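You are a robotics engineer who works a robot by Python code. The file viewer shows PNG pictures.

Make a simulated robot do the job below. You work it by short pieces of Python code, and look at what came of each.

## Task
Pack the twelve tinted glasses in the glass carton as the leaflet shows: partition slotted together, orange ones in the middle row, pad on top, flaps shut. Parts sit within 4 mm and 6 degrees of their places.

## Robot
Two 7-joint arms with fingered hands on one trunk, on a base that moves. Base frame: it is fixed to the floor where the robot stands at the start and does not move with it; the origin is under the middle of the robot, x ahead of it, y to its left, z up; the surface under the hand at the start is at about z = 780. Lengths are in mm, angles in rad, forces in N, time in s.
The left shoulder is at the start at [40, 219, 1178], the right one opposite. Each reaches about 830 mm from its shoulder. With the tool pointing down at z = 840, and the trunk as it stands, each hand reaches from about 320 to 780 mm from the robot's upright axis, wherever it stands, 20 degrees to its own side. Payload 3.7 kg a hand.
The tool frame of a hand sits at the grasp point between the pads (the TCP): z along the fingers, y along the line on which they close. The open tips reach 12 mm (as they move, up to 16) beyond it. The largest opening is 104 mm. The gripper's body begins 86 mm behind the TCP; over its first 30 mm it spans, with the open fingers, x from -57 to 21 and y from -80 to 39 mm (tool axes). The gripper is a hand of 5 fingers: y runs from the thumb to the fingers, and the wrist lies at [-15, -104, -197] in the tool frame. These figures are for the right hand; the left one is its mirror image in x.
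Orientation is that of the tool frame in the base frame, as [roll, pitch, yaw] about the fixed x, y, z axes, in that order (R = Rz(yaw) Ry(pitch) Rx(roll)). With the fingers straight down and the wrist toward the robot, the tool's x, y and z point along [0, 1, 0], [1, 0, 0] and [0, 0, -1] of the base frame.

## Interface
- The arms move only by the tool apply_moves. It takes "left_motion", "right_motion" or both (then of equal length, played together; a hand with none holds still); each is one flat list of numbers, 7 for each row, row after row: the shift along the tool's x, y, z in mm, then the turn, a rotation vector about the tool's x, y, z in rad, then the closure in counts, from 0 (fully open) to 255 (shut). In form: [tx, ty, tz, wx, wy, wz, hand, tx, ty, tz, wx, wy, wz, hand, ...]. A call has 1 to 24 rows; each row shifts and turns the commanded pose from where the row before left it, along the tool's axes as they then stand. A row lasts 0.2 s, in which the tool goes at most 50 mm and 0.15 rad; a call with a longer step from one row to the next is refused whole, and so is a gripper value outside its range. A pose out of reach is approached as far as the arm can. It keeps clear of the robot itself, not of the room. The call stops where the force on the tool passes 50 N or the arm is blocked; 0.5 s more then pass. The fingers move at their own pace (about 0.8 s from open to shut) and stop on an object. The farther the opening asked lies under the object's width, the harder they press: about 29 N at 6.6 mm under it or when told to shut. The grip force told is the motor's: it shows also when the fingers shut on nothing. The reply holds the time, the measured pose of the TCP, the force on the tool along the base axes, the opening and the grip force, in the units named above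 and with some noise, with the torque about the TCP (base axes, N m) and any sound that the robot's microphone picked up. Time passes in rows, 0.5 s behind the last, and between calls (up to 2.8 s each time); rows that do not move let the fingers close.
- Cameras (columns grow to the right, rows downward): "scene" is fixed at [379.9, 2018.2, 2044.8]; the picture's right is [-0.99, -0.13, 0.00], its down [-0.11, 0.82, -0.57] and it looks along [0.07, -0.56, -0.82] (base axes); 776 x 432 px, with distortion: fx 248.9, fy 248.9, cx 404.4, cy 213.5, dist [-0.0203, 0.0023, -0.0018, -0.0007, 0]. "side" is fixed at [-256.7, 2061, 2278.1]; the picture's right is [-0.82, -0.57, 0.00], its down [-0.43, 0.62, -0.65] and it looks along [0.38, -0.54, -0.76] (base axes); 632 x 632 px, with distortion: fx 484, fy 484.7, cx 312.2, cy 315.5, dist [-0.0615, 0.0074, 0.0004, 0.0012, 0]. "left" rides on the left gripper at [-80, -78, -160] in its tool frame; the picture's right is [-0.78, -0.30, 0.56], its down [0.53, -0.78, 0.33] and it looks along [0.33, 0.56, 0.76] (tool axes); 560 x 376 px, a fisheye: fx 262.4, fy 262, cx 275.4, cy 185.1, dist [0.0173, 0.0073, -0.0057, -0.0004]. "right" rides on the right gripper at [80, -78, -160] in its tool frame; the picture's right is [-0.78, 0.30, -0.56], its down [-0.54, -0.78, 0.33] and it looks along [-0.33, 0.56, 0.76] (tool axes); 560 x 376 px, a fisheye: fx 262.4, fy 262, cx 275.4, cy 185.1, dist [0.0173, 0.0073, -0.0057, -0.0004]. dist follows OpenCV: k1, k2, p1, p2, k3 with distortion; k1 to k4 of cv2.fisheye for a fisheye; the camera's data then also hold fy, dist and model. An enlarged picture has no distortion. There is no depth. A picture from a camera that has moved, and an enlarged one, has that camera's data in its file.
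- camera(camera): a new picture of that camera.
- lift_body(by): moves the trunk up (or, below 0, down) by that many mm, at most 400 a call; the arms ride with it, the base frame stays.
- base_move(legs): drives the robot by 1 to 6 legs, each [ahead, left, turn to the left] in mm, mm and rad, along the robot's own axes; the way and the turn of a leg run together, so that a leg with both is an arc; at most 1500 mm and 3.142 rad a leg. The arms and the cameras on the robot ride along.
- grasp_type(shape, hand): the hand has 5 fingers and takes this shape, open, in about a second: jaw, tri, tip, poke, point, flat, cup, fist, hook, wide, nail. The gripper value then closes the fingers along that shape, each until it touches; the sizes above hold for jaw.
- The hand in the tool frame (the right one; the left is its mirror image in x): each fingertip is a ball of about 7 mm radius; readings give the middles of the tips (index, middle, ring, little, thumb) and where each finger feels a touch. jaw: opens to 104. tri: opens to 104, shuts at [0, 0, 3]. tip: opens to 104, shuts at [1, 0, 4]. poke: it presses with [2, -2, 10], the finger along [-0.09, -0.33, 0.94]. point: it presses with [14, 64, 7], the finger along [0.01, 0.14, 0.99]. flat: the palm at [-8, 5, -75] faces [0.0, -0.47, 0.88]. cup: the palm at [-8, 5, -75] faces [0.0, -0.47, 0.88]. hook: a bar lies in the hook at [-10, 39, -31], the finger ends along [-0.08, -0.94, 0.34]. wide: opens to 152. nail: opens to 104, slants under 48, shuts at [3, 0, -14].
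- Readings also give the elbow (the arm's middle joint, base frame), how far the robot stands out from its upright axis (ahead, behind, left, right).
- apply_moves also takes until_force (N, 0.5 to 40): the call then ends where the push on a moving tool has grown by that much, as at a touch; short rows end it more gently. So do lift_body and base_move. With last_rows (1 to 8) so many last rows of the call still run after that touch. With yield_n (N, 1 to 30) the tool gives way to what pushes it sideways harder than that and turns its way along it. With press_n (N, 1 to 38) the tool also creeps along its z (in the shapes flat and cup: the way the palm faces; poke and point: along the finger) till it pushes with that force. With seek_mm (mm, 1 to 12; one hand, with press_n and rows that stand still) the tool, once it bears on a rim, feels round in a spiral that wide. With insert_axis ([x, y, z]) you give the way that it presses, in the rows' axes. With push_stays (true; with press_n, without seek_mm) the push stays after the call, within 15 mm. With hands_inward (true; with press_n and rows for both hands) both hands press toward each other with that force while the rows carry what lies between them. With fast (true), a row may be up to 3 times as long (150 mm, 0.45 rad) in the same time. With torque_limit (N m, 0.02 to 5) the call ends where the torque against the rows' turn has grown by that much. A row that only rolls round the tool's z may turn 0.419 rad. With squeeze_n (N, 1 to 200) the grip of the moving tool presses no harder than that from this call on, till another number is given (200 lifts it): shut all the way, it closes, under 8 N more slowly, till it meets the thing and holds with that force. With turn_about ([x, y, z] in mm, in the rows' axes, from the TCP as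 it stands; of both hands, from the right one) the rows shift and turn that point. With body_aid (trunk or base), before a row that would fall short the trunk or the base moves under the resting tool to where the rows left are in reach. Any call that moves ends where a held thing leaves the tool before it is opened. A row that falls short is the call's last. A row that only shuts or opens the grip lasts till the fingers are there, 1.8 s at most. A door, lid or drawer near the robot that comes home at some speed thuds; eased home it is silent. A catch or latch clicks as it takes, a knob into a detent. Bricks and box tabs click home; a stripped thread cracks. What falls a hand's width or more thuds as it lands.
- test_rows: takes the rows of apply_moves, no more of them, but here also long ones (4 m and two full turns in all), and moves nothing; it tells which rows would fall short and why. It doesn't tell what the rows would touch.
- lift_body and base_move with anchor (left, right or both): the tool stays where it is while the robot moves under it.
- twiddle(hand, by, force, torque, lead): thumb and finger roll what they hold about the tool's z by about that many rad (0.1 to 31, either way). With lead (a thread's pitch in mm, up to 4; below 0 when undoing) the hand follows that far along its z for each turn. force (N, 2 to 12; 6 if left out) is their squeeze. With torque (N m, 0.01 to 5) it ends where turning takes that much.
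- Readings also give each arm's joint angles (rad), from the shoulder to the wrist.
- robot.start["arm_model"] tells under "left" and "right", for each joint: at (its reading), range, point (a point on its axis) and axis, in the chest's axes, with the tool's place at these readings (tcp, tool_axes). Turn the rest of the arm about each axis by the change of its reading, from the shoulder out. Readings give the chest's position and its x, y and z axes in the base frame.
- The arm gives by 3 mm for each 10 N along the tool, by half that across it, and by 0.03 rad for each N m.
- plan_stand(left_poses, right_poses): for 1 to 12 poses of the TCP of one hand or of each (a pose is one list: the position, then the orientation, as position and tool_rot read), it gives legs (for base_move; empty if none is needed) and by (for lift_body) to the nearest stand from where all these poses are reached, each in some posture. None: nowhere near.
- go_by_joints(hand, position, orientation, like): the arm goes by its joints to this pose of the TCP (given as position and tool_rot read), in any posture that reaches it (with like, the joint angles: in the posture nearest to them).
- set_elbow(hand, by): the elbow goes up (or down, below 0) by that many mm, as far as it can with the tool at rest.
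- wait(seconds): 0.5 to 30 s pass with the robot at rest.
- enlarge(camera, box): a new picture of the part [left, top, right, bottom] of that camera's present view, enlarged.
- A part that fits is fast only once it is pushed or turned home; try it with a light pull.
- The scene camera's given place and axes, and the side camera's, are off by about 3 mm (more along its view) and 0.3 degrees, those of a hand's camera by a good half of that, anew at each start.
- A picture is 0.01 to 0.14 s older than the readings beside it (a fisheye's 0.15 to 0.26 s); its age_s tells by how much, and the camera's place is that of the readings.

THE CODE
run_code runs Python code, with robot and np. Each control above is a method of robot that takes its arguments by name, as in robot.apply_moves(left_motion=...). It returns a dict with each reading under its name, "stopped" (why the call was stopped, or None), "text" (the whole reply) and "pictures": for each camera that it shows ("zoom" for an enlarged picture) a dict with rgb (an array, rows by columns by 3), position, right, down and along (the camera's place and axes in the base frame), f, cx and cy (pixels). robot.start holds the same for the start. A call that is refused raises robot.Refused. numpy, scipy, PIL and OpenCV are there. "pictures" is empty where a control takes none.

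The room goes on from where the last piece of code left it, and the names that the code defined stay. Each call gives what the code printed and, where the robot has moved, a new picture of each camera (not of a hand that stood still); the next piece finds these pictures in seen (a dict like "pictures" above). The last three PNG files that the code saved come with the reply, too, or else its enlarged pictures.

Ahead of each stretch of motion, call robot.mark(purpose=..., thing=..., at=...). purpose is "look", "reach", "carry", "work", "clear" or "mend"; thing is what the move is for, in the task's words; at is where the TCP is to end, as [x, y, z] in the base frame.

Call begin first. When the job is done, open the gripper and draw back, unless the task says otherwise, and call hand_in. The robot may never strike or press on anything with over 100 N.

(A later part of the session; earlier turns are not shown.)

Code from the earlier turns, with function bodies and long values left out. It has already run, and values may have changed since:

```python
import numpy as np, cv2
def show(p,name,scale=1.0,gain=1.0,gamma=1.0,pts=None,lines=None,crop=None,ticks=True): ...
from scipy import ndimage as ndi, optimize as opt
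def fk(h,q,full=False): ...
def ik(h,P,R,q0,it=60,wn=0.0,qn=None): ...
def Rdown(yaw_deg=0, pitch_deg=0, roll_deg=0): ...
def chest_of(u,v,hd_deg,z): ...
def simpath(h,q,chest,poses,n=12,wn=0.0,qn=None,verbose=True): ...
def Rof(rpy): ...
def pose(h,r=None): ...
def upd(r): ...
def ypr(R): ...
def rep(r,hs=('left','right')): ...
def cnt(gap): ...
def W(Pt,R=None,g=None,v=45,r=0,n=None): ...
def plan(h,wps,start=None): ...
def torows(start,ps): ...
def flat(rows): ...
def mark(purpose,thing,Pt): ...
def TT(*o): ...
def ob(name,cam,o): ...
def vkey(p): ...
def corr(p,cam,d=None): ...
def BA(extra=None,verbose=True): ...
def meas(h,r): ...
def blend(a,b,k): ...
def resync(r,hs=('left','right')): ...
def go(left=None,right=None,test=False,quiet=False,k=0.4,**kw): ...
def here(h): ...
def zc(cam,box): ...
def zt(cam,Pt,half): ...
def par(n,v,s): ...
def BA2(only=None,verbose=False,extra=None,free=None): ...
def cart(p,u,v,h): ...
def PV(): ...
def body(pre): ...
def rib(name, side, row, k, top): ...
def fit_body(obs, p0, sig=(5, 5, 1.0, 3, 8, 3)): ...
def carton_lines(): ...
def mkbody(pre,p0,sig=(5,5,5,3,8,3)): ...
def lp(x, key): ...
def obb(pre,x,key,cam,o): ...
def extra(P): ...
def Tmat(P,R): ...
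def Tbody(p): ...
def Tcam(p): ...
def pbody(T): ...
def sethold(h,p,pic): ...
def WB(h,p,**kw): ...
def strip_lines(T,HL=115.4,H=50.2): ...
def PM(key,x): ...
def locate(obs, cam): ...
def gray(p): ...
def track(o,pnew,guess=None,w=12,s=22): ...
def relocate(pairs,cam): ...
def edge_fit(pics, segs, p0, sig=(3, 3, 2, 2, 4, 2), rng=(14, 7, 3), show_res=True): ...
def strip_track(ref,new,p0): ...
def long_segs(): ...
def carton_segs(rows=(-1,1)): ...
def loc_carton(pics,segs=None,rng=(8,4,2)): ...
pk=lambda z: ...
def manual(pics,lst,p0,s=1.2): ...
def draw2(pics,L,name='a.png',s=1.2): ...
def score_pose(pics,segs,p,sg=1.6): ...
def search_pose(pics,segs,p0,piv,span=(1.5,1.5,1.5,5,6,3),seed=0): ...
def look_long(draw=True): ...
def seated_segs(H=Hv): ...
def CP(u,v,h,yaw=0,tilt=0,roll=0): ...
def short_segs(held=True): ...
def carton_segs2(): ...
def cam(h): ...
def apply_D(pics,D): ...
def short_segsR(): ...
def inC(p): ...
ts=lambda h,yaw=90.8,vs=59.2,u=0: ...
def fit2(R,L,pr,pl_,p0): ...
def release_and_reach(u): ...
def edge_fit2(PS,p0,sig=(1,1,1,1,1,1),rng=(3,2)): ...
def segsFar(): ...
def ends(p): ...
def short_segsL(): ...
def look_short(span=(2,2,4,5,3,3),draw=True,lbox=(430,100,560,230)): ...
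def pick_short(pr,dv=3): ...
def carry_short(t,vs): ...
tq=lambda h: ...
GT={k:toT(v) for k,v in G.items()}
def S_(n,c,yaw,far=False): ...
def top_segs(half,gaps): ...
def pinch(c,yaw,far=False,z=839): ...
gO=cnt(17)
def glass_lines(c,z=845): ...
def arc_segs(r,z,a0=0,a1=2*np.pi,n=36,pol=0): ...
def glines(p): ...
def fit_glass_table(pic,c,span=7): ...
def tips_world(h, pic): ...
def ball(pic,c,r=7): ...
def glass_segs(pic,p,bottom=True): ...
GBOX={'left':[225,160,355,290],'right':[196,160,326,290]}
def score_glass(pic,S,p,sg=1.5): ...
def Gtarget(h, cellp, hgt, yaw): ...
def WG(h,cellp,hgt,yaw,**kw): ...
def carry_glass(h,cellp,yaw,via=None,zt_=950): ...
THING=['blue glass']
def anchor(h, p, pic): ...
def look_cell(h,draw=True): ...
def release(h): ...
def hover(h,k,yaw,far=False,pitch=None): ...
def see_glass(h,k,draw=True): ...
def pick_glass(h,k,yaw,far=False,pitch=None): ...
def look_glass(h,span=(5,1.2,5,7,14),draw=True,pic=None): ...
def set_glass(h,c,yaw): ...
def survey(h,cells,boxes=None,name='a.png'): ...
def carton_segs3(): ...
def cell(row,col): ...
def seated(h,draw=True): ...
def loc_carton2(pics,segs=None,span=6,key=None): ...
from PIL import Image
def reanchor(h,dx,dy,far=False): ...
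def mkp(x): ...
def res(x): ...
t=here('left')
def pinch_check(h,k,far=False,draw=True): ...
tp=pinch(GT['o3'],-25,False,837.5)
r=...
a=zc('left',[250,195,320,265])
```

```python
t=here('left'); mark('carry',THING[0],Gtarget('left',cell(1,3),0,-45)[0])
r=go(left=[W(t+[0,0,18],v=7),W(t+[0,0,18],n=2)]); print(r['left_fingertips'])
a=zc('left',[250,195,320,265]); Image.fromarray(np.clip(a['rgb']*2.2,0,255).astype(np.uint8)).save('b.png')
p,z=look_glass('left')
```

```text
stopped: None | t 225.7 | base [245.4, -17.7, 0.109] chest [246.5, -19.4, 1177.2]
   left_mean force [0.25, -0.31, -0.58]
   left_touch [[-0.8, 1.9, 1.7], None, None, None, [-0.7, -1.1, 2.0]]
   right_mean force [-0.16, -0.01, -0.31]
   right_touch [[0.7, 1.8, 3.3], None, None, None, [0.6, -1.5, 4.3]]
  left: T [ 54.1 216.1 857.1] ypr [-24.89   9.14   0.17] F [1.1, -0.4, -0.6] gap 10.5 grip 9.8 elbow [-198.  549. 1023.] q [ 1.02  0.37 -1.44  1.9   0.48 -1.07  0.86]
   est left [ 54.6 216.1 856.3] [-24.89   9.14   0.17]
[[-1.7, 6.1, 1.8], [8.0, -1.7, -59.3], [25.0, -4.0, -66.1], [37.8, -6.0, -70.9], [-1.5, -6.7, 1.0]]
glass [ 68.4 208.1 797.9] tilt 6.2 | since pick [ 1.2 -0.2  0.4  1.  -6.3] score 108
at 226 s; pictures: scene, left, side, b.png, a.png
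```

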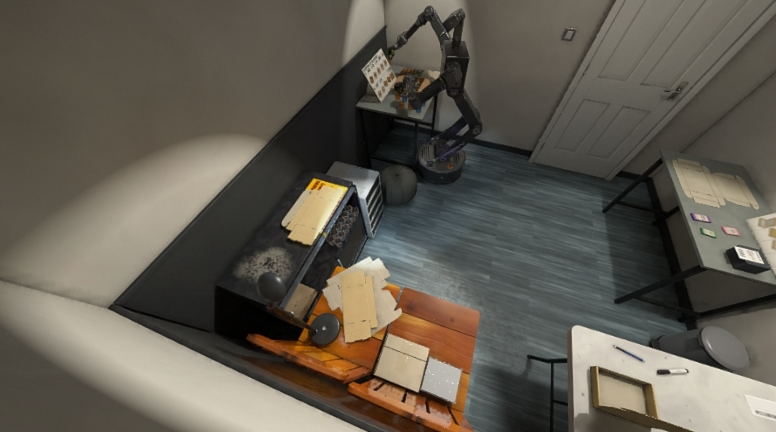

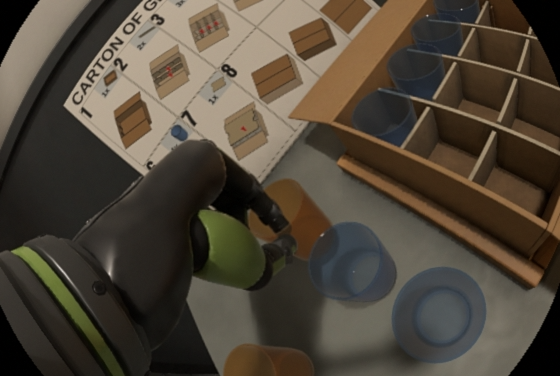

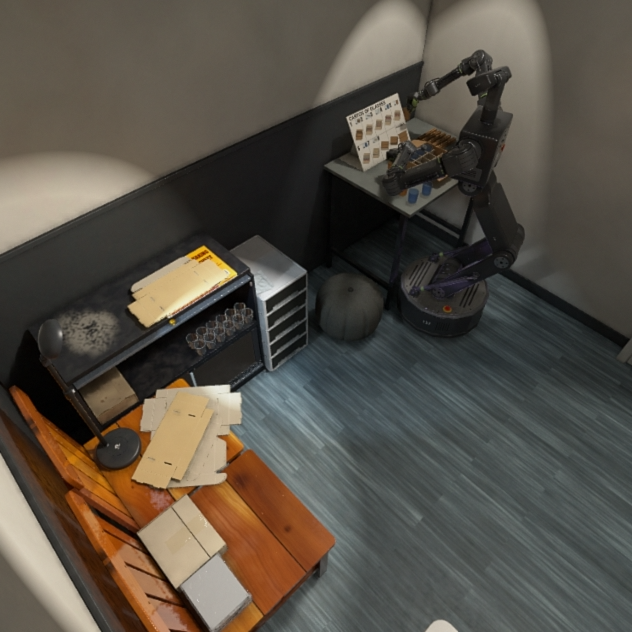

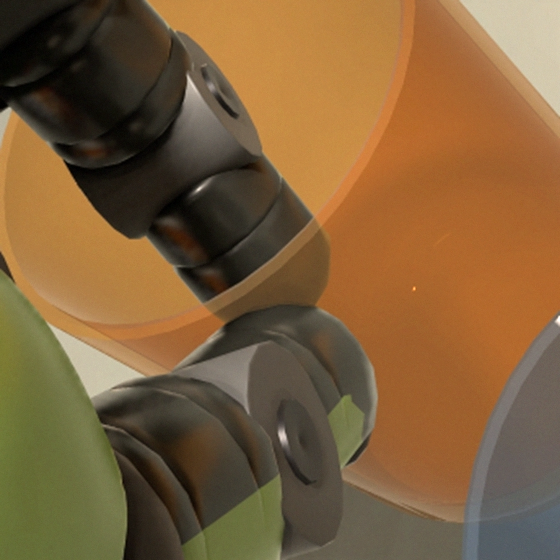

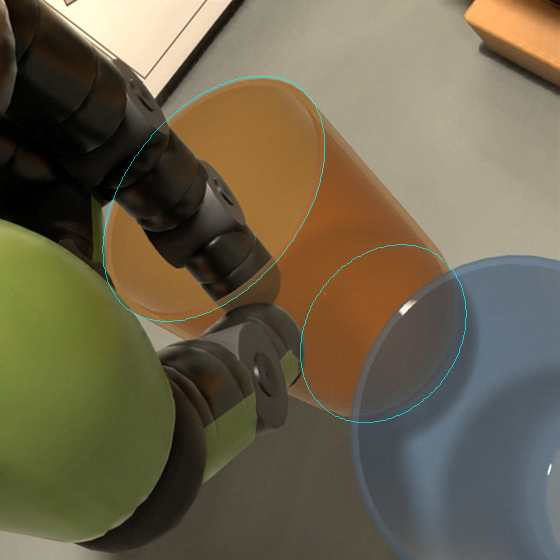

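```python
t=here('left')
r=go(left=[W([t[0],t[1],945],v=22)],quiet=True); print(r['stopped'],r.get('left_touch'))
r=robot.base_move(legs=[[-77,37,-0.105]]); resync(r); rep(r,('left','right'))
P,R=Gtarget('left',cell(1,3),58,-45)
go(left=[W([P[0],P[1],945],R,v=38,r=25),W(P,R,v=14)],test=True)
```

```text
None [[-1.4, 2.4, 1.3], None, None, None, [-1.4, -0.4, 2.6]]
stopped: None | t 228.8 | base [163.9, 15.6, -0.0] chest [164.7, 10.8, 1177.9]
   left_touch [[-1.4, 0.5, 2.3], None, None, None, [-1.1, -2.1, 3.4]]
   right_touch [[1.1, 2.3, 3.2], None, None, None, [1.7, -0.6, 3.5]]
  left: T [-24.9 185.8 943.3] ypr [-30.74   9.26   0.17] F [0.0, 0.6, -0.6] gap 8.2 grip 10.7 elbow [-217.  545. 1067.] q [ 1.18  0.36 -1.34  1.98  0.67 -1.23  0.85]
  right: T [ 162.8 -234.5  945. ] ypr [-15.55   8.8    0.17] F [0.1, 0.0, -0.8] gap 0.3 grip 9.9 elbow [-190. -234. 1322.] q [-0.72  2.29 -0.04  1.59  0.89 -0.32  1.73]
11 rows; every row is in reach
left fingertips at the last pose, as now bent (base frame): [[569.0, -325.0, 897.0], [564.0, -299.0, 955.0], [576.0, -287.0, 961.0], [585.0, -277.0, 965.0], [562.0, -313.0, 896.0]]
at 229 s; pictures: scene, right, left, side
```

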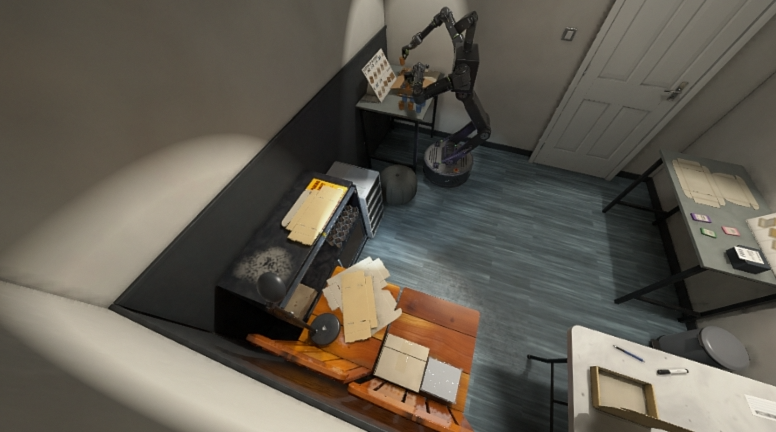

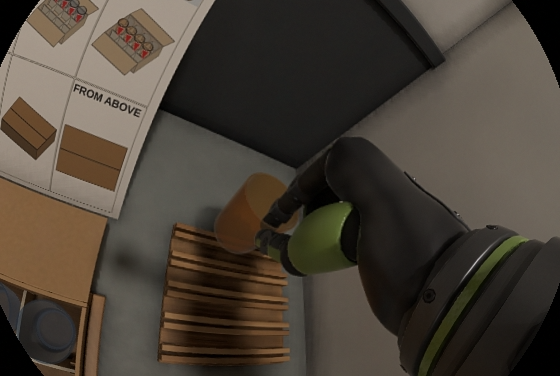

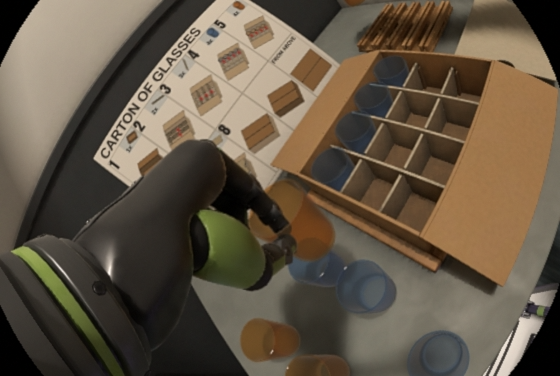

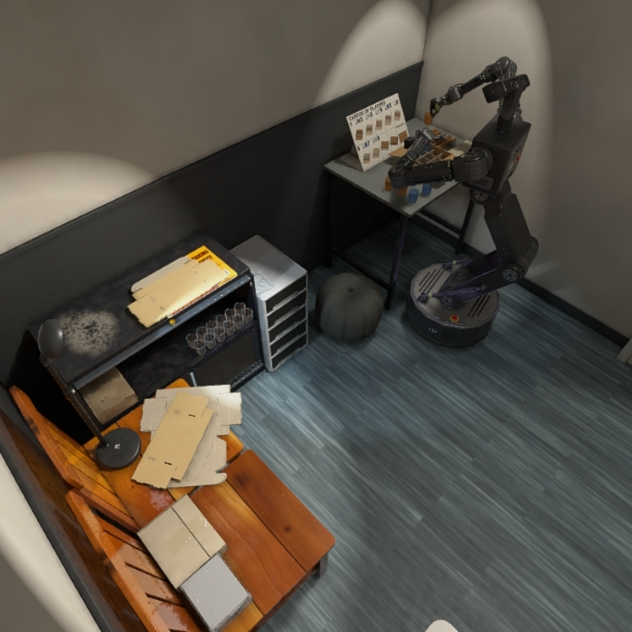

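```python
P,R=Gtarget('left',cell(1,3),58,-45)
r=go(left=[W([P[0],P[1],945],R,v=36,r=25),W(P,R,v=14),W(P,R,n=2)])
look_cell('left'); print(cell(1,3)-np.array(CP(0,0,0)[:3]))
```

```text
stopped: None | t 231.8 | base [164.2, 15.6, -0.0] chest [167.1, 9.6, 1176.0]
   left_mean force [0.22, -0.35, -0.56]
   left_touch [[-2.7, 0.7, 1.7], None, None, None, [-1.6, -2.3, 3.4]]
   right_mean force [0.1, -0.22, -0.23]
   right_touch [[0.9, 2.2, 3.1], None, None, None, [0.9, -0.6, 4.2]]
  left: T [-10.2 -73.2 898.2] ypr [-44.74  15.16  -0.89] F [0.6, 0.1, -0.1] gap 8.8 grip 9.7 elbow [-185.  334. 1068.] q [ 1.19 -0.32 -1.56  1.25  0.57 -0.86  0.83]
   est left [-10.1 -72.  898.2] [-44.83  15.25  -0.85]
carton seen off by [ 1.32  0.96 -0.94 -0.18  0.01 -0.  ] score 383
glass [  4.1 -90.5 840.8] tilt 1.0 | since pick [ 1.2  0.1 -0.3  1.7 -6.6] score 116
in carton: base [  0.3 -90.6  56.8] rim [  0.  -91.7 121.8]
[  0.4639064  -88.59878549   0.        ]
at 232 s; pictures: scene, left, side, a.png
```

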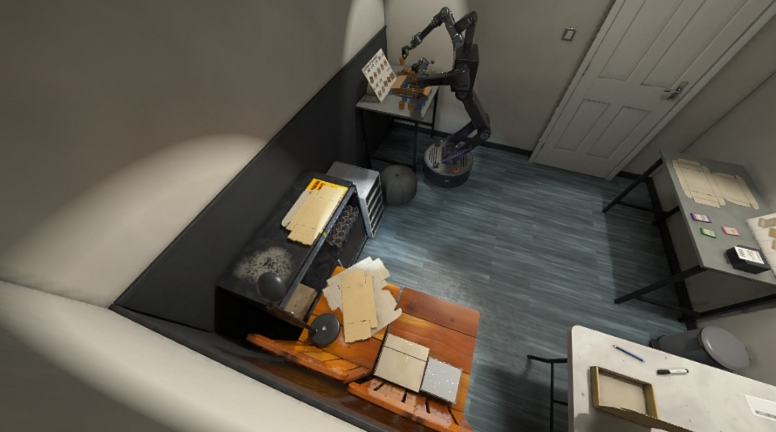

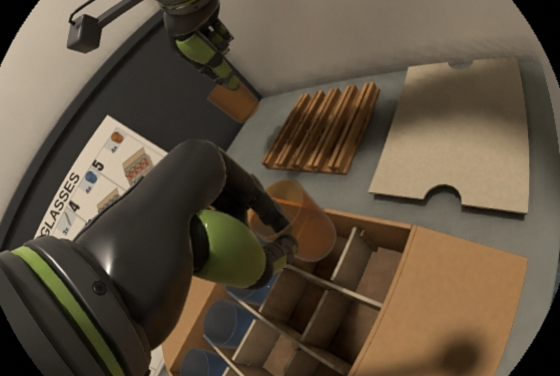

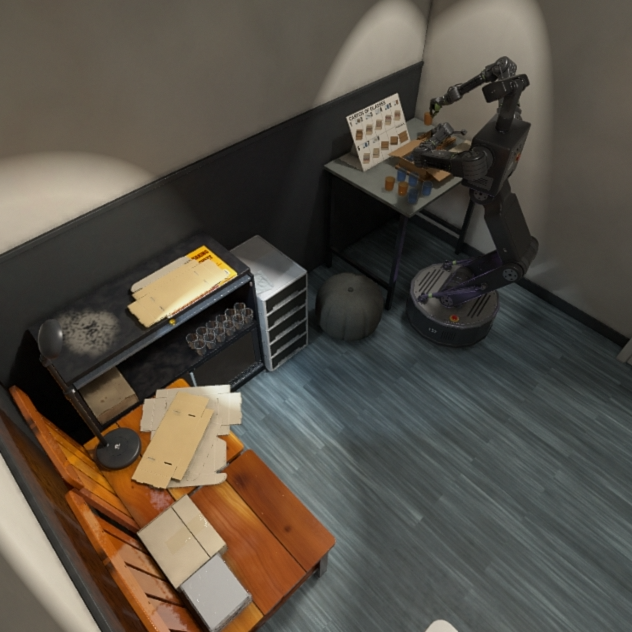

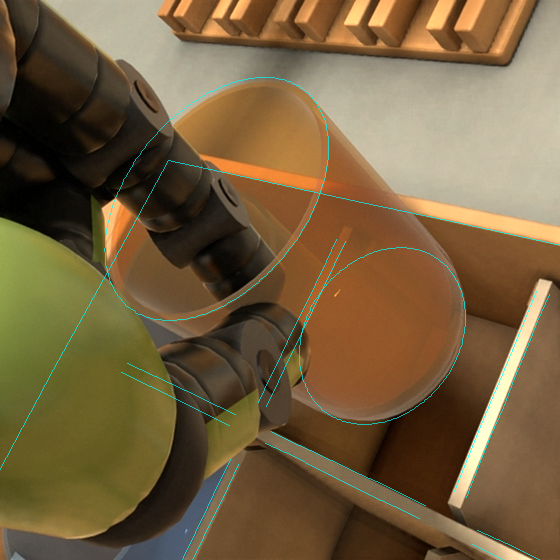

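```python
PADPICS=[corr(zc('left',[360,45,540,225]),'left')]
show(PADPICS[0],'b.png',1.4,gain=1.6,ticks=False)
r=set_glass('left',cell(1,3),-45); seated('left')
```

```text
stopped: stopped in row 17 (left hand): the force on the tool changed by as much as was asked; the commanded pose now lies on the row's line, as far along as the tool got | t 235.8 | base [164.2, 15.6, -0.0] chest [167.2, 9.6, 1176.0]
   left_touch [[-2.2, 2.7, 1.8], None, None, None, [-1.8, -1.0, 1.9]]
   right_touch [[1.7, 2.7, 2.7], None, None, None, [1.5, -1.4, 3.9]]
  left: T [ -9.  -69.3 841.6] ypr [-44.97  15.67  -1.73] F [0.0, -0.5, 0.2] gap 8.9 grip 9.7 elbow [-198.  335. 1034.] q [ 1.07 -0.31 -1.6   1.17  0.49 -0.74  0.82]
   est left [ -9.  -69.3 841.6] [-44.97  15.67  -1.73]
carton seen off by [ 0.13  2.97  1.8  -0.03 -0.   -0.  ] score 211
in carton: base [  1.2 -91.2   0.1] rim [  1.2 -91.2  65.1]
at 236 s; pictures: scene, left, side, b.png, a.png
```

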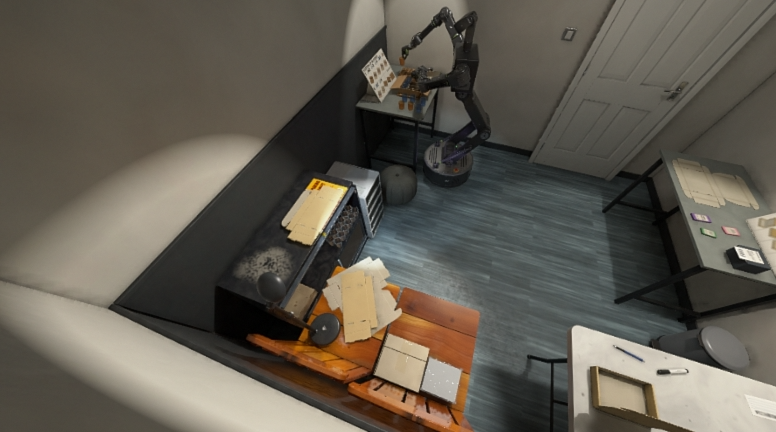

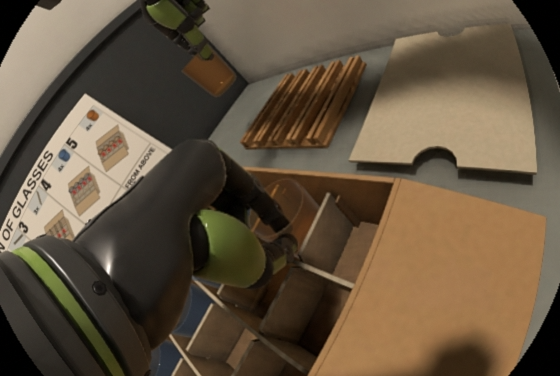

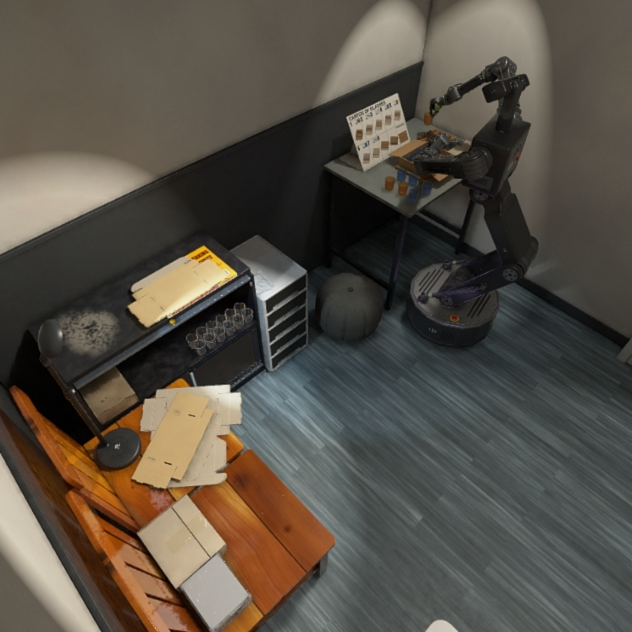

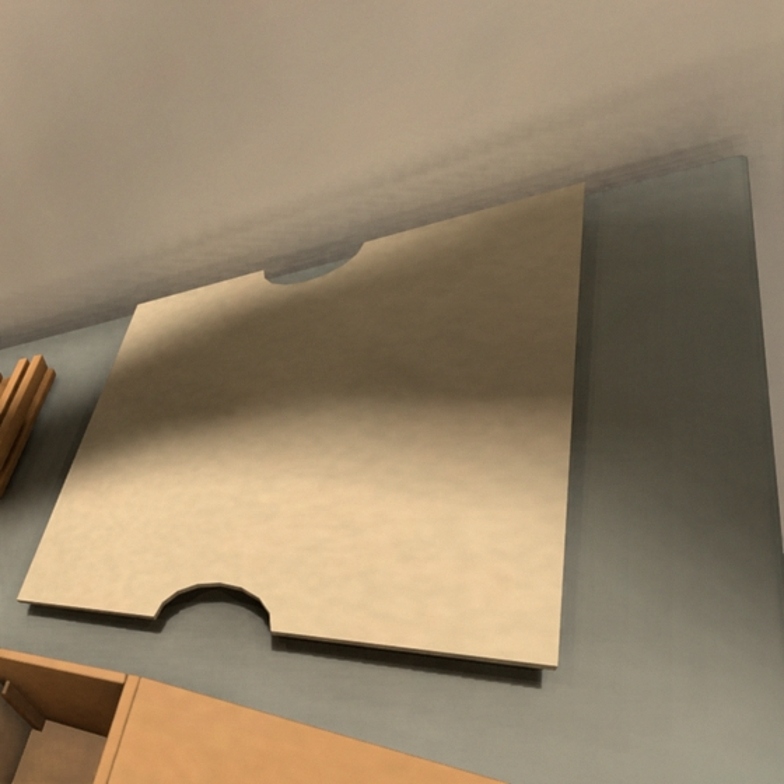

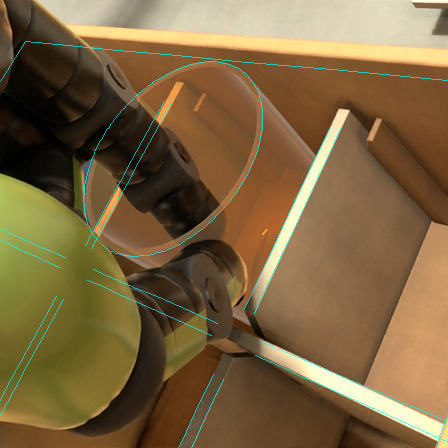

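```python
PADPICS.append(corr(zc('left',[345,10,545,200]),'left'))
w=release('left'); path=[w[3]]+hover('left','o2',-40)
go(left=w[:3]+path,test=True)
r=go(left=w[:3],quiet=True); print(r['stopped'])
mark('reach',THING[0],pinch(GT['o2'],-40))
r=go(left=path)
print(see_glass('left','o2'))
```

```text
20 rows; every row is in reach
left fingertips at the last pose, as now bent (base frame): [[636.0, 68.0, 865.0], [633.0, 88.0, 924.0], [644.0, 101.0, 930.0], [652.0, 110.0, 935.0], [629.0, 78.0, 864.0]]
None
stopped: None | t 240.5 | base [164.2, 15.6, -0.0] chest [167.6, 13.6, 1176.2]
   left_mean force [0.02, -0.13, -0.31]
   right_mean force [0.16, -0.08, -1.01]
   right_touch [[0.7, 2.3, 3.0], None, None, None, [1.4, -0.5, 3.1]]
  left: T [-22.1 327.4 865. ] ypr [-39.97   9.32  -0.12] F [0.0, -0.3, 0.0] gap 17.2 grip 0.0 elbow [-299.  648. 1095.] q [ 1.22  0.8  -1.58  1.92  0.94 -0.65  0.42]
   est left [-21.  326.6 865.6] [-39.99   9.13  -0.05]
n per pic [221] inl 137
o2 seen [ -1.5 310.5 780.1] was [ -1.1 309.9] use [ -1.9 311.3]
True
at 241 s; pictures: scene, left, side, b.png
```

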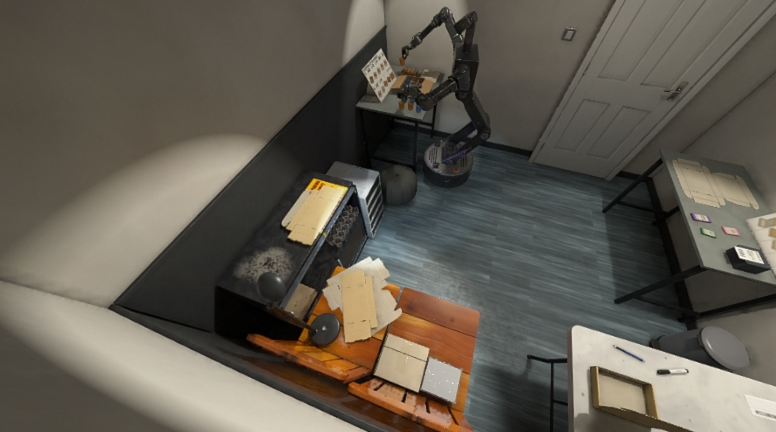

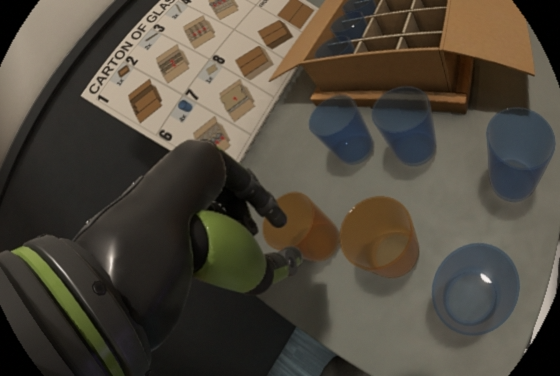

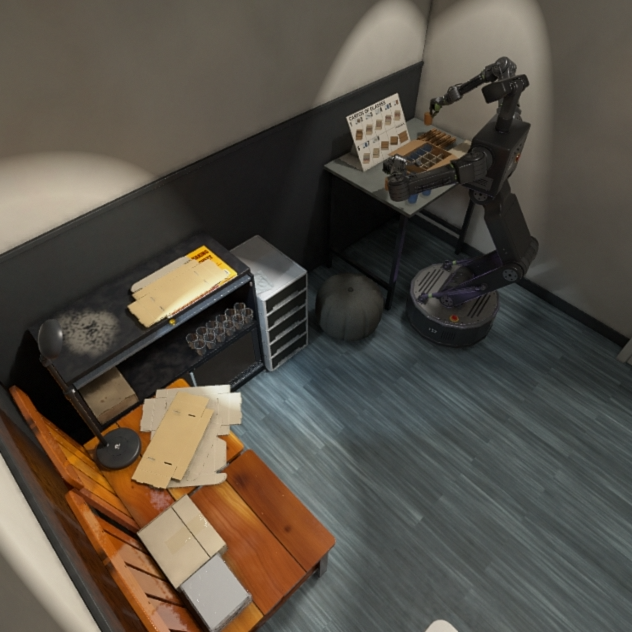

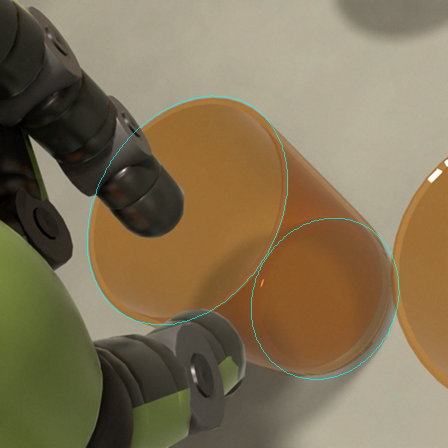

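```python
p,z=look_glass('right',draw=False)
P,R=Gtarget('right',cell(1,0),58,45); mark('carry',THING[0],Gtarget('right',cell(1,0),0,45)[0])
path=[W([P[0],P[1],942],R,v=36,r=25),W(P,R,v=14),W(P,R,n=2)]
go(right=path,test=True)
r=go(right=path)
look_cell('right')
```

```text
glass [ 182.  -234.5  881.3] tilt 6.8 | since pick [-2.1 -0.3 -0.9 -2.5 -6.3] score 113
15 rows; every row is in reach
right fingertips at the last pose, as now bent (base frame): [[599.0, -180.0, 900.0], [585.0, -204.0, 957.0], [592.0, -220.0, 963.0], [597.0, -231.0, 966.0], [590.0, -188.0, 898.0]]
stopped: None | t 243.6 | base [164.2, 15.6, -0.0] chest [166.6, 13.8, 1176.4]
   left_mean force [0.26, -0.16, -0.01]
   right_mean force [-0.21, -0.06, -0.27]
   right_touch [[1.0, 2.0, 2.8], None, None, None, [1.2, -0.6, 2.9]]
  right: T [ -8.9  67.1 900.8] ypr [44.64 14.92  2.67] F [-0.6, 0.0, -0.2] gap 1.4 grip 9.9 elbow [-197. -279. 1234.] q [-1.08  2.03  0.53  2.22  0.12 -0.35  1.57]
   est right [ -9.3  65.7 902.1] [44.64 15.05  2.7 ]
carton seen off by [ 0.8   2.92 -1.92 -0.25  0.01 -0.  ] score 448
glass [  1.2  85.6 843.2] tilt 1.2 | since pick [-2.2 -0.1 -1.2 -2.2 -7.1] score 118
in carton: base [-1.6 85.5 59.2] rim [ -0.3  85.8 124.2]
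at 244 s; pictures: scene, right, side, a.png
```

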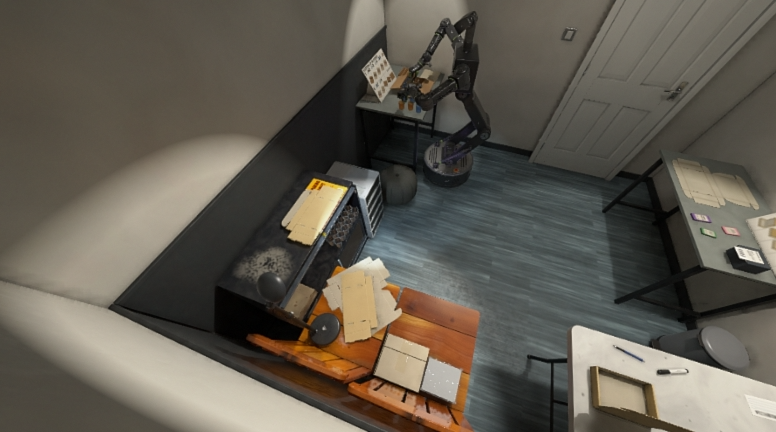

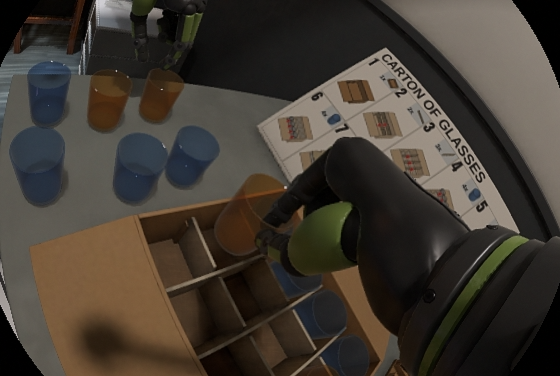

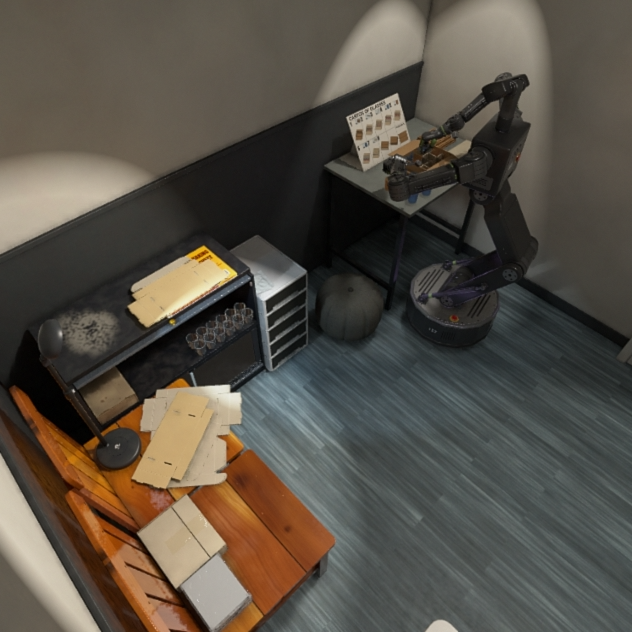

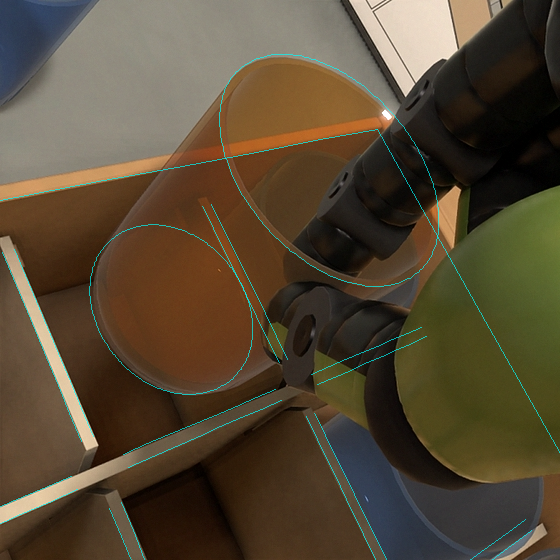

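```python
r=set_glass('right',cell(1,0),45); seated('right')
```

```text
stopped: stopped in row 16 (right hand): the force on the tool changed by as much as was asked; the commanded pose now lies on the row's line, as far along as the tool got | t 247.3 | base [164.2, 15.6, -0.0] chest [166.6, 13.9, 1176.5]
   right_touch [[0.9, 3.1, 3.2], None, None, None, [-0.1, -1.7, 3.8]]
  right: T [-10.2  68.  847.5] ypr [44.91 15.95  1.91] F [0.0, -0.1, 0.8] gap 1.6 grip 9.7 elbow [-144. -225. 1244.] q [-1.15  2.28  0.31  2.13 -0.62 -0.52  2.37]
   est right [-10.2  68.  847.5] [44.91 15.95  1.91]
carton seen off by [ 1.28  2.19 -0.07 -0.2  -0.02 -0.  ] score 287
in carton: base [ 0.2 87.9  3.6] rim [ 0.  88.1 68.6]
at 247 s; pictures: scene, right, side, a.png
```

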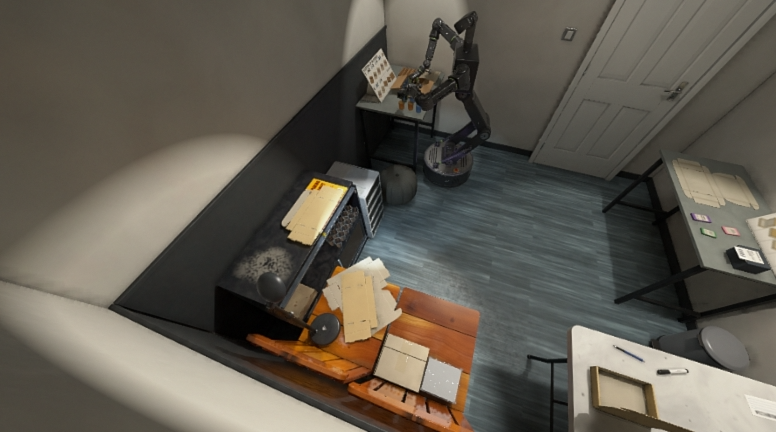

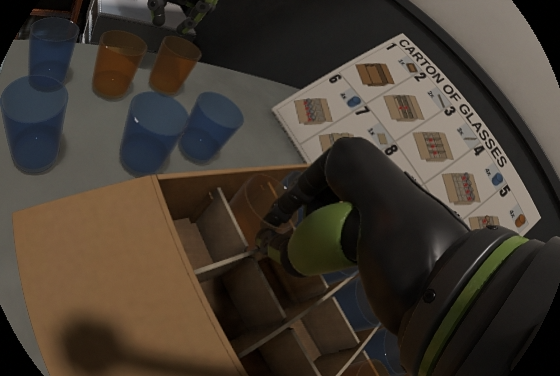

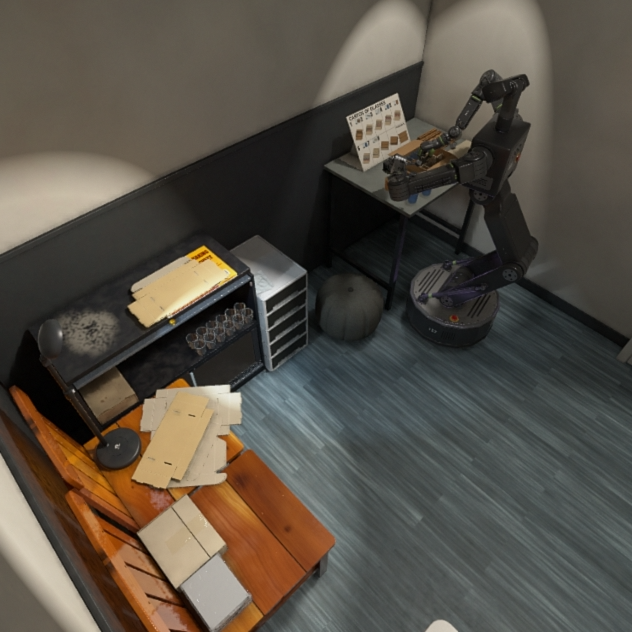

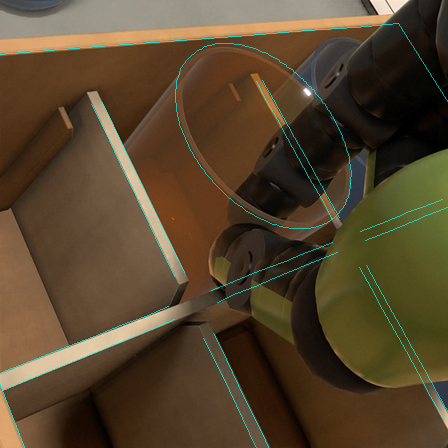

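```python
t=here('right')
r=go(right=[W(t+[0,0,-6],v=1.5),W(t+[0,0,-6],n=1)],until_force=2.8); seated('right')
```

```text
stopped: stopped in row 3 (right hand): the force on the tool changed by as much as was asked; the commanded pose now lies on the row's line, as far along as the tool got | t 248.5 | base [164.2, 15.6, -0.0] chest [166.6, 13.9, 1176.7]
   right_touch [[3.9, 2.0, 3.4], None, None, None, [0.5, -1.6, 3.7]]
  right: T [ -9.9  68.4 847.3] ypr [44.89 15.95  1.79] F [0.3, -0.7, 1.6] gap 2.4 grip 10.3 elbow [-140. -223. 1245.] q [-1.15  2.29  0.3   2.13 -0.63 -0.53  2.38]
   est right [ -9.9  68.4 847.3] [44.89 15.95  1.79]
carton seen off by [ 1.22  2.36 -0.12 -0.12 -0.01  0.  ] score 283
in carton: base [ 0.8 88.2  3.6] rim [ 0.5 88.4 68.6]
at 248 s; pictures: scene, side, a.png
```

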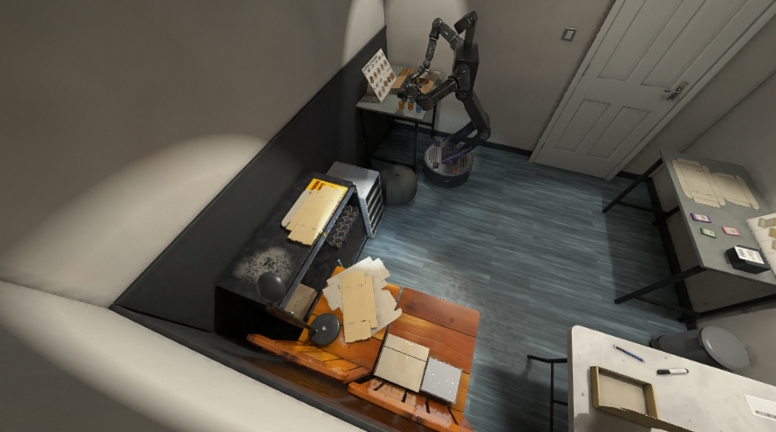

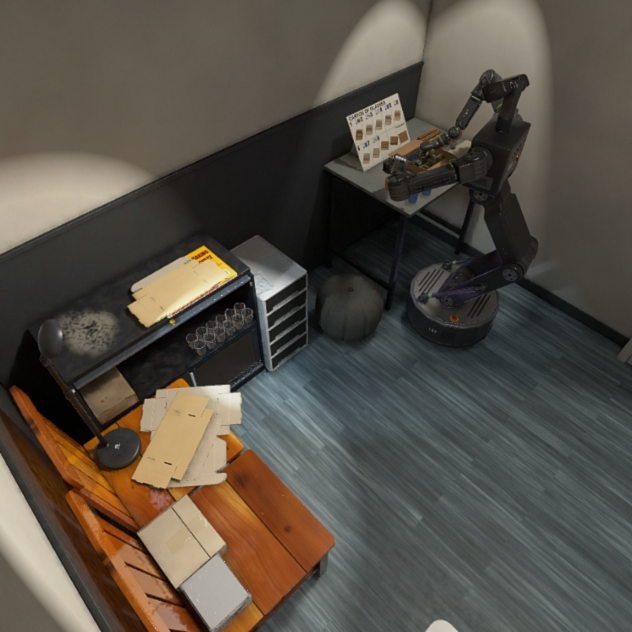

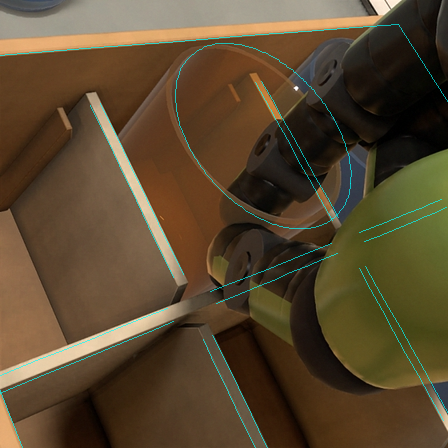

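```python
for yaw in (45,35,25):
    print(yaw); go(left=[W([0,200,950],Rdown(0,-3)),W([-38,-71,950],Rdown(yaw,-10)),W([-38,-71,843],Rdown(yaw,-10))],test=True)
am=robot.start['arm_model']; print([j['range'] for j in am['left']['joints']] if isinstance(am['left'],dict) and 'joints' in am['left'] else am['left'])
```

```text
45
16 rows; left hand would fall short: row 11, 12, 13, 14, 16 (row 11: joint 2 at its end (1 is at the shoulder); short by 38.0 mm and 0.105 rad; no clear posture reaches the last pose from here; it does with the base 0.0 mm ahead and -200.0 to the left; with body_aid the robot looks for a place from which the rows are in reach)
left fingertips at the last pose, as now bent (base frame): [[550.0, -304.0, 839.0], [536.0, -303.0, 892.0], [526.0, -290.0, 902.0], [520.0, -281.0, 908.0], [524.0, -322.0, 845.0]]
35
16 rows; left hand would fall short: row 11, 12, 13, 14, 16 (row 11: joint 2 at its end (1 is at the shoulder); short by 31.0 mm and 0.07 rad; no clear posture reaches the last pose from here; it does with the base 0.0 mm ahead and -200.0 to the left; with body_aid the robot looks for a place from which the rows are in reach)
left fingertips at the last pose, as now bent (base frame): [[552.0, -307.0, 839.0], [538.0, -303.0, 892.0], [530.0, -288.0, 902.0], [526.0, -278.0, 908.0], [523.0, -319.0, 845.0]]
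25
16 rows; left hand would fall short: row 11, 12, 13, 14, 16 (row 11: joint 2 at its end (1 is at the shoulder); short by 23.0 mm and 0.035 rad; no clear posture reaches the last pose from here; it does with the base 0.0 mm ahead and -200.0 to the left; with body_aid the robot looks for a place from which the rows are in reach)
left fingertips at the last pose, as now bent (base frame): [[553.0, -309.0, 838.0], [540.0, -303.0, 892.0], [535.0, -288.0, 901.0], [532.0, -277.0, 907.0], [522.0, -316.0, 845.0]]
{'at': [1.46241, 0.22497, -1.16867, 1.42541, 0.81961, -1.61635, 1.02835], 'range': [[-1.15192, 2.96706], [-0.40143, 2.56563], [-2.56563, 2.56563], [0.03491, 2.51327], [-2.86234, 2.86234], [-2.00713, 2.00713], [-3.00197, 3.00197]], 'point': [[37.6, 152.7, 0.4], [37.6, 221.2, 0.3], [129.9, 242.4, -9.6], [350.0, 274.0, -25.3], [404.4, 200.9, 4.4], [480.8, 30.8, 74.1], [514.0, 30.7, 30.3]], 'axis': [[0.0, -1.0, 0.0018], [0.1061, 0.0018, 0.9944], [-0.9693, -0.2228, 0.1038], [-0.0108, -0.3832, -0.9236], [-0.3835, 0.8546, -0.3501], [-0.6824, -0.5176, -0.5162], [-0.6042, 0.002, 0.7968]], 'slides': [False, False, False, False, False, False, False], 'tcp': [585.8, 15.3, -122.8], 'tool_axes': [[-0.0002, 1.0, -0.0026], [1.0, 0.0002, 0.003], [0.003, -0.0026, -1.0]]}
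at 248 s; pictures: scene, side
```

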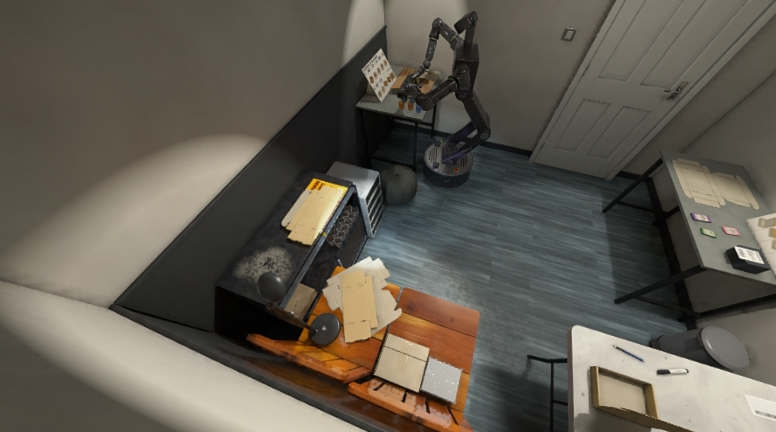

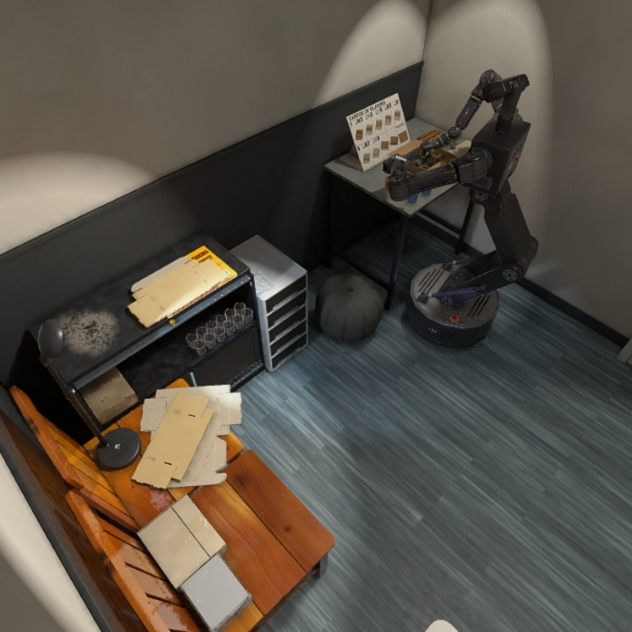

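```python
w=release('right'); path=[w[3]]+hover('right','b1',45,True)
go(right=w[:3]+path,test=True)
r=go(right=w[:3],quiet=True); print(r['stopped'])
mark('reach','blue glass',pinch(GT['b1'],45,True))
r=go(right=path)
print(see_glass('right','b1'))
```

```text
16 rows; right hand would fall short: row 11, 12, 13, 14 (row 11: joint 1, 2 at its end (1 is at the shoulder); short by 40.0 mm and 0.07 rad; another posture of the arm reaches the last pose; with body_aid the robot looks for a place from which the rows are in reach)
right fingertips at the last pose, as now bent (base frame): [[500.0, -3.0, 860.0], [501.0, -16.0, 922.0], [510.0, -30.0, 930.0], [515.0, -41.0, 934.0], [491.0, -11.0, 862.0]]
None
stopped: None | t 252.2 | base [164.2, 15.6, -0.0] chest [167.3, 13.2, 1175.8]
  right: T [-106.3  176.7  906.4] ypr [45.01  2.1   0.75] F [1.3, -0.6, -0.8] gap 17.6 grip 0.1 elbow [-106. -140. 1279.] q [-1.15  2.56  0.77  2.42  0.51 -0.84  1.74]
   est right [-106.3  176.7  906.4] [45.01  2.1   0.75]
n per pic [286] inl 182
b1 seen [-160.3  200.5  778.9] was [-159.6  201.3] use [-161.2  199.2]
True
at 252 s; pictures: scene, right, side, b.png
```

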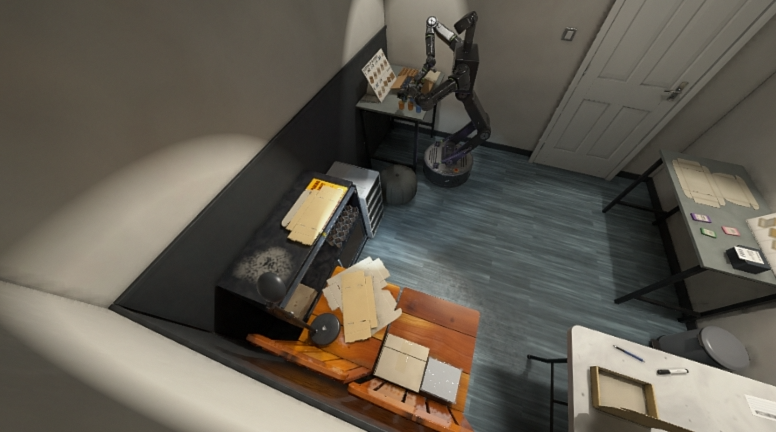

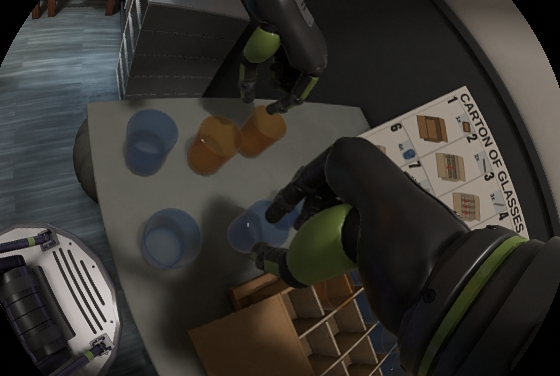

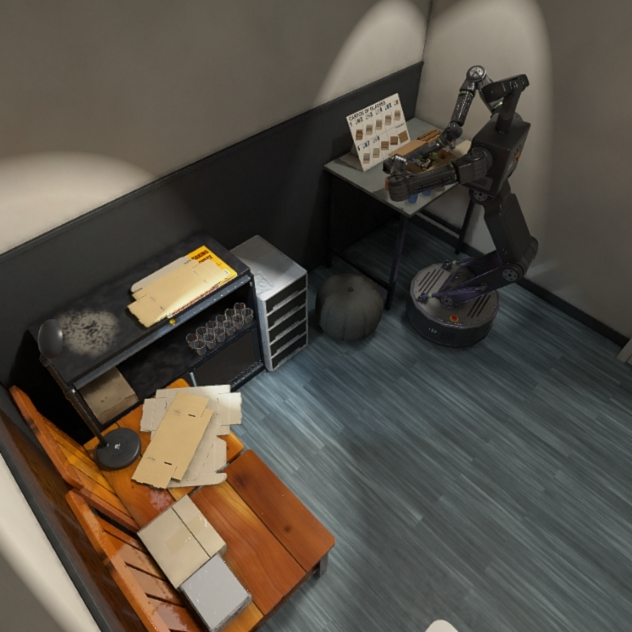

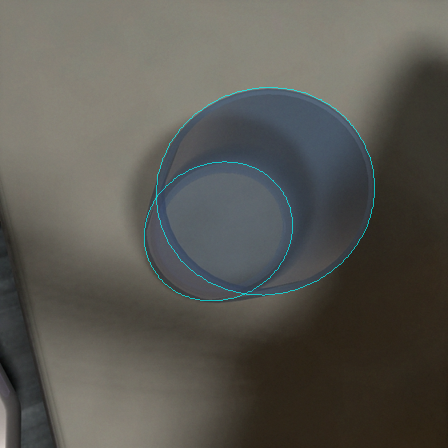

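```python
mark('mend','right elbow posture',here('right'))
r=robot.set_elbow(hand='right',by=-200); resync(r); rep(r,('right',))
x=go(right=hover('right','b1',45,True),test=True); print(type(x), x if not isinstance(x,dict) else {k:v for k,v in x.items() if k!='pictures'})
```

```text
stopped: None | t 252.7 | base [164.2, 15.6, -0.0] chest [167.3, 13.2, 1175.8]
  right: T [-106.3  176.7  906.5] ypr [45.01  2.1   0.75] F [0.2, -0.3, -0.8] gap 17.6 grip 0.1 elbow [-106. -139. 1276.] q [-1.15  2.56  0.77  2.42  0.51 -0.84  1.74]
6 rows; right hand would fall short: row 1, 2, 3, 4 (row 1: joint 1, 2 at its end (1 is at the shoulder); short by 39.0 mm and 0.07 rad; another posture of the arm reaches the last pose; with body_aid the robot looks for a place from which the rows are in reach)
right fingertips at the last pose, as now bent (base frame): [[507.0, 1.0, 861.0], [497.0, -16.0, 913.0], [504.0, -31.0, 922.0], [510.0, -40.0, 927.0], [480.0, -17.0, 864.0]]
<class 'dict'> {'stopped': None, 'text': 'right hand would fall short: row 1, 2, 3, 4 (row 1: joint 1, 2 at its end (1 is at the shoulder); short by 39.0 mm and 0.07 rad; another posture of the arm reaches the last pose; with body_aid the robot looks for a place from which the rows are in reach)\nright fingertips at the last pose, as now bent (base frame): [[507.0, 1.0, 861.0], [497.0, -16.0, 913.0], [504.0, -31.0, 922.0], [510.0, -40.0, 927.0], [480.0, -17.0, 864.0]]', 'right hand would fall short': 'row 1, 2, 3, 4 (row 1: joint 1, 2 at its end (1 is at the shoulder); short by 39.0 mm and 0.07 rad; another posture of the arm reaches the last pose; with body_aid the robot looks for a place from which the rows are in reach)', 'right fingertips at the last pose, as now bent (base frame)': [[507.0, 1.0, 861.0], [497.0, -16.0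, 913.0], [504.0, -31.0, 922.0], [510.0, -40.0, 927.0], [480.0, -17.0, 864.0]]}
at 253 s; pictures: scene, side
```

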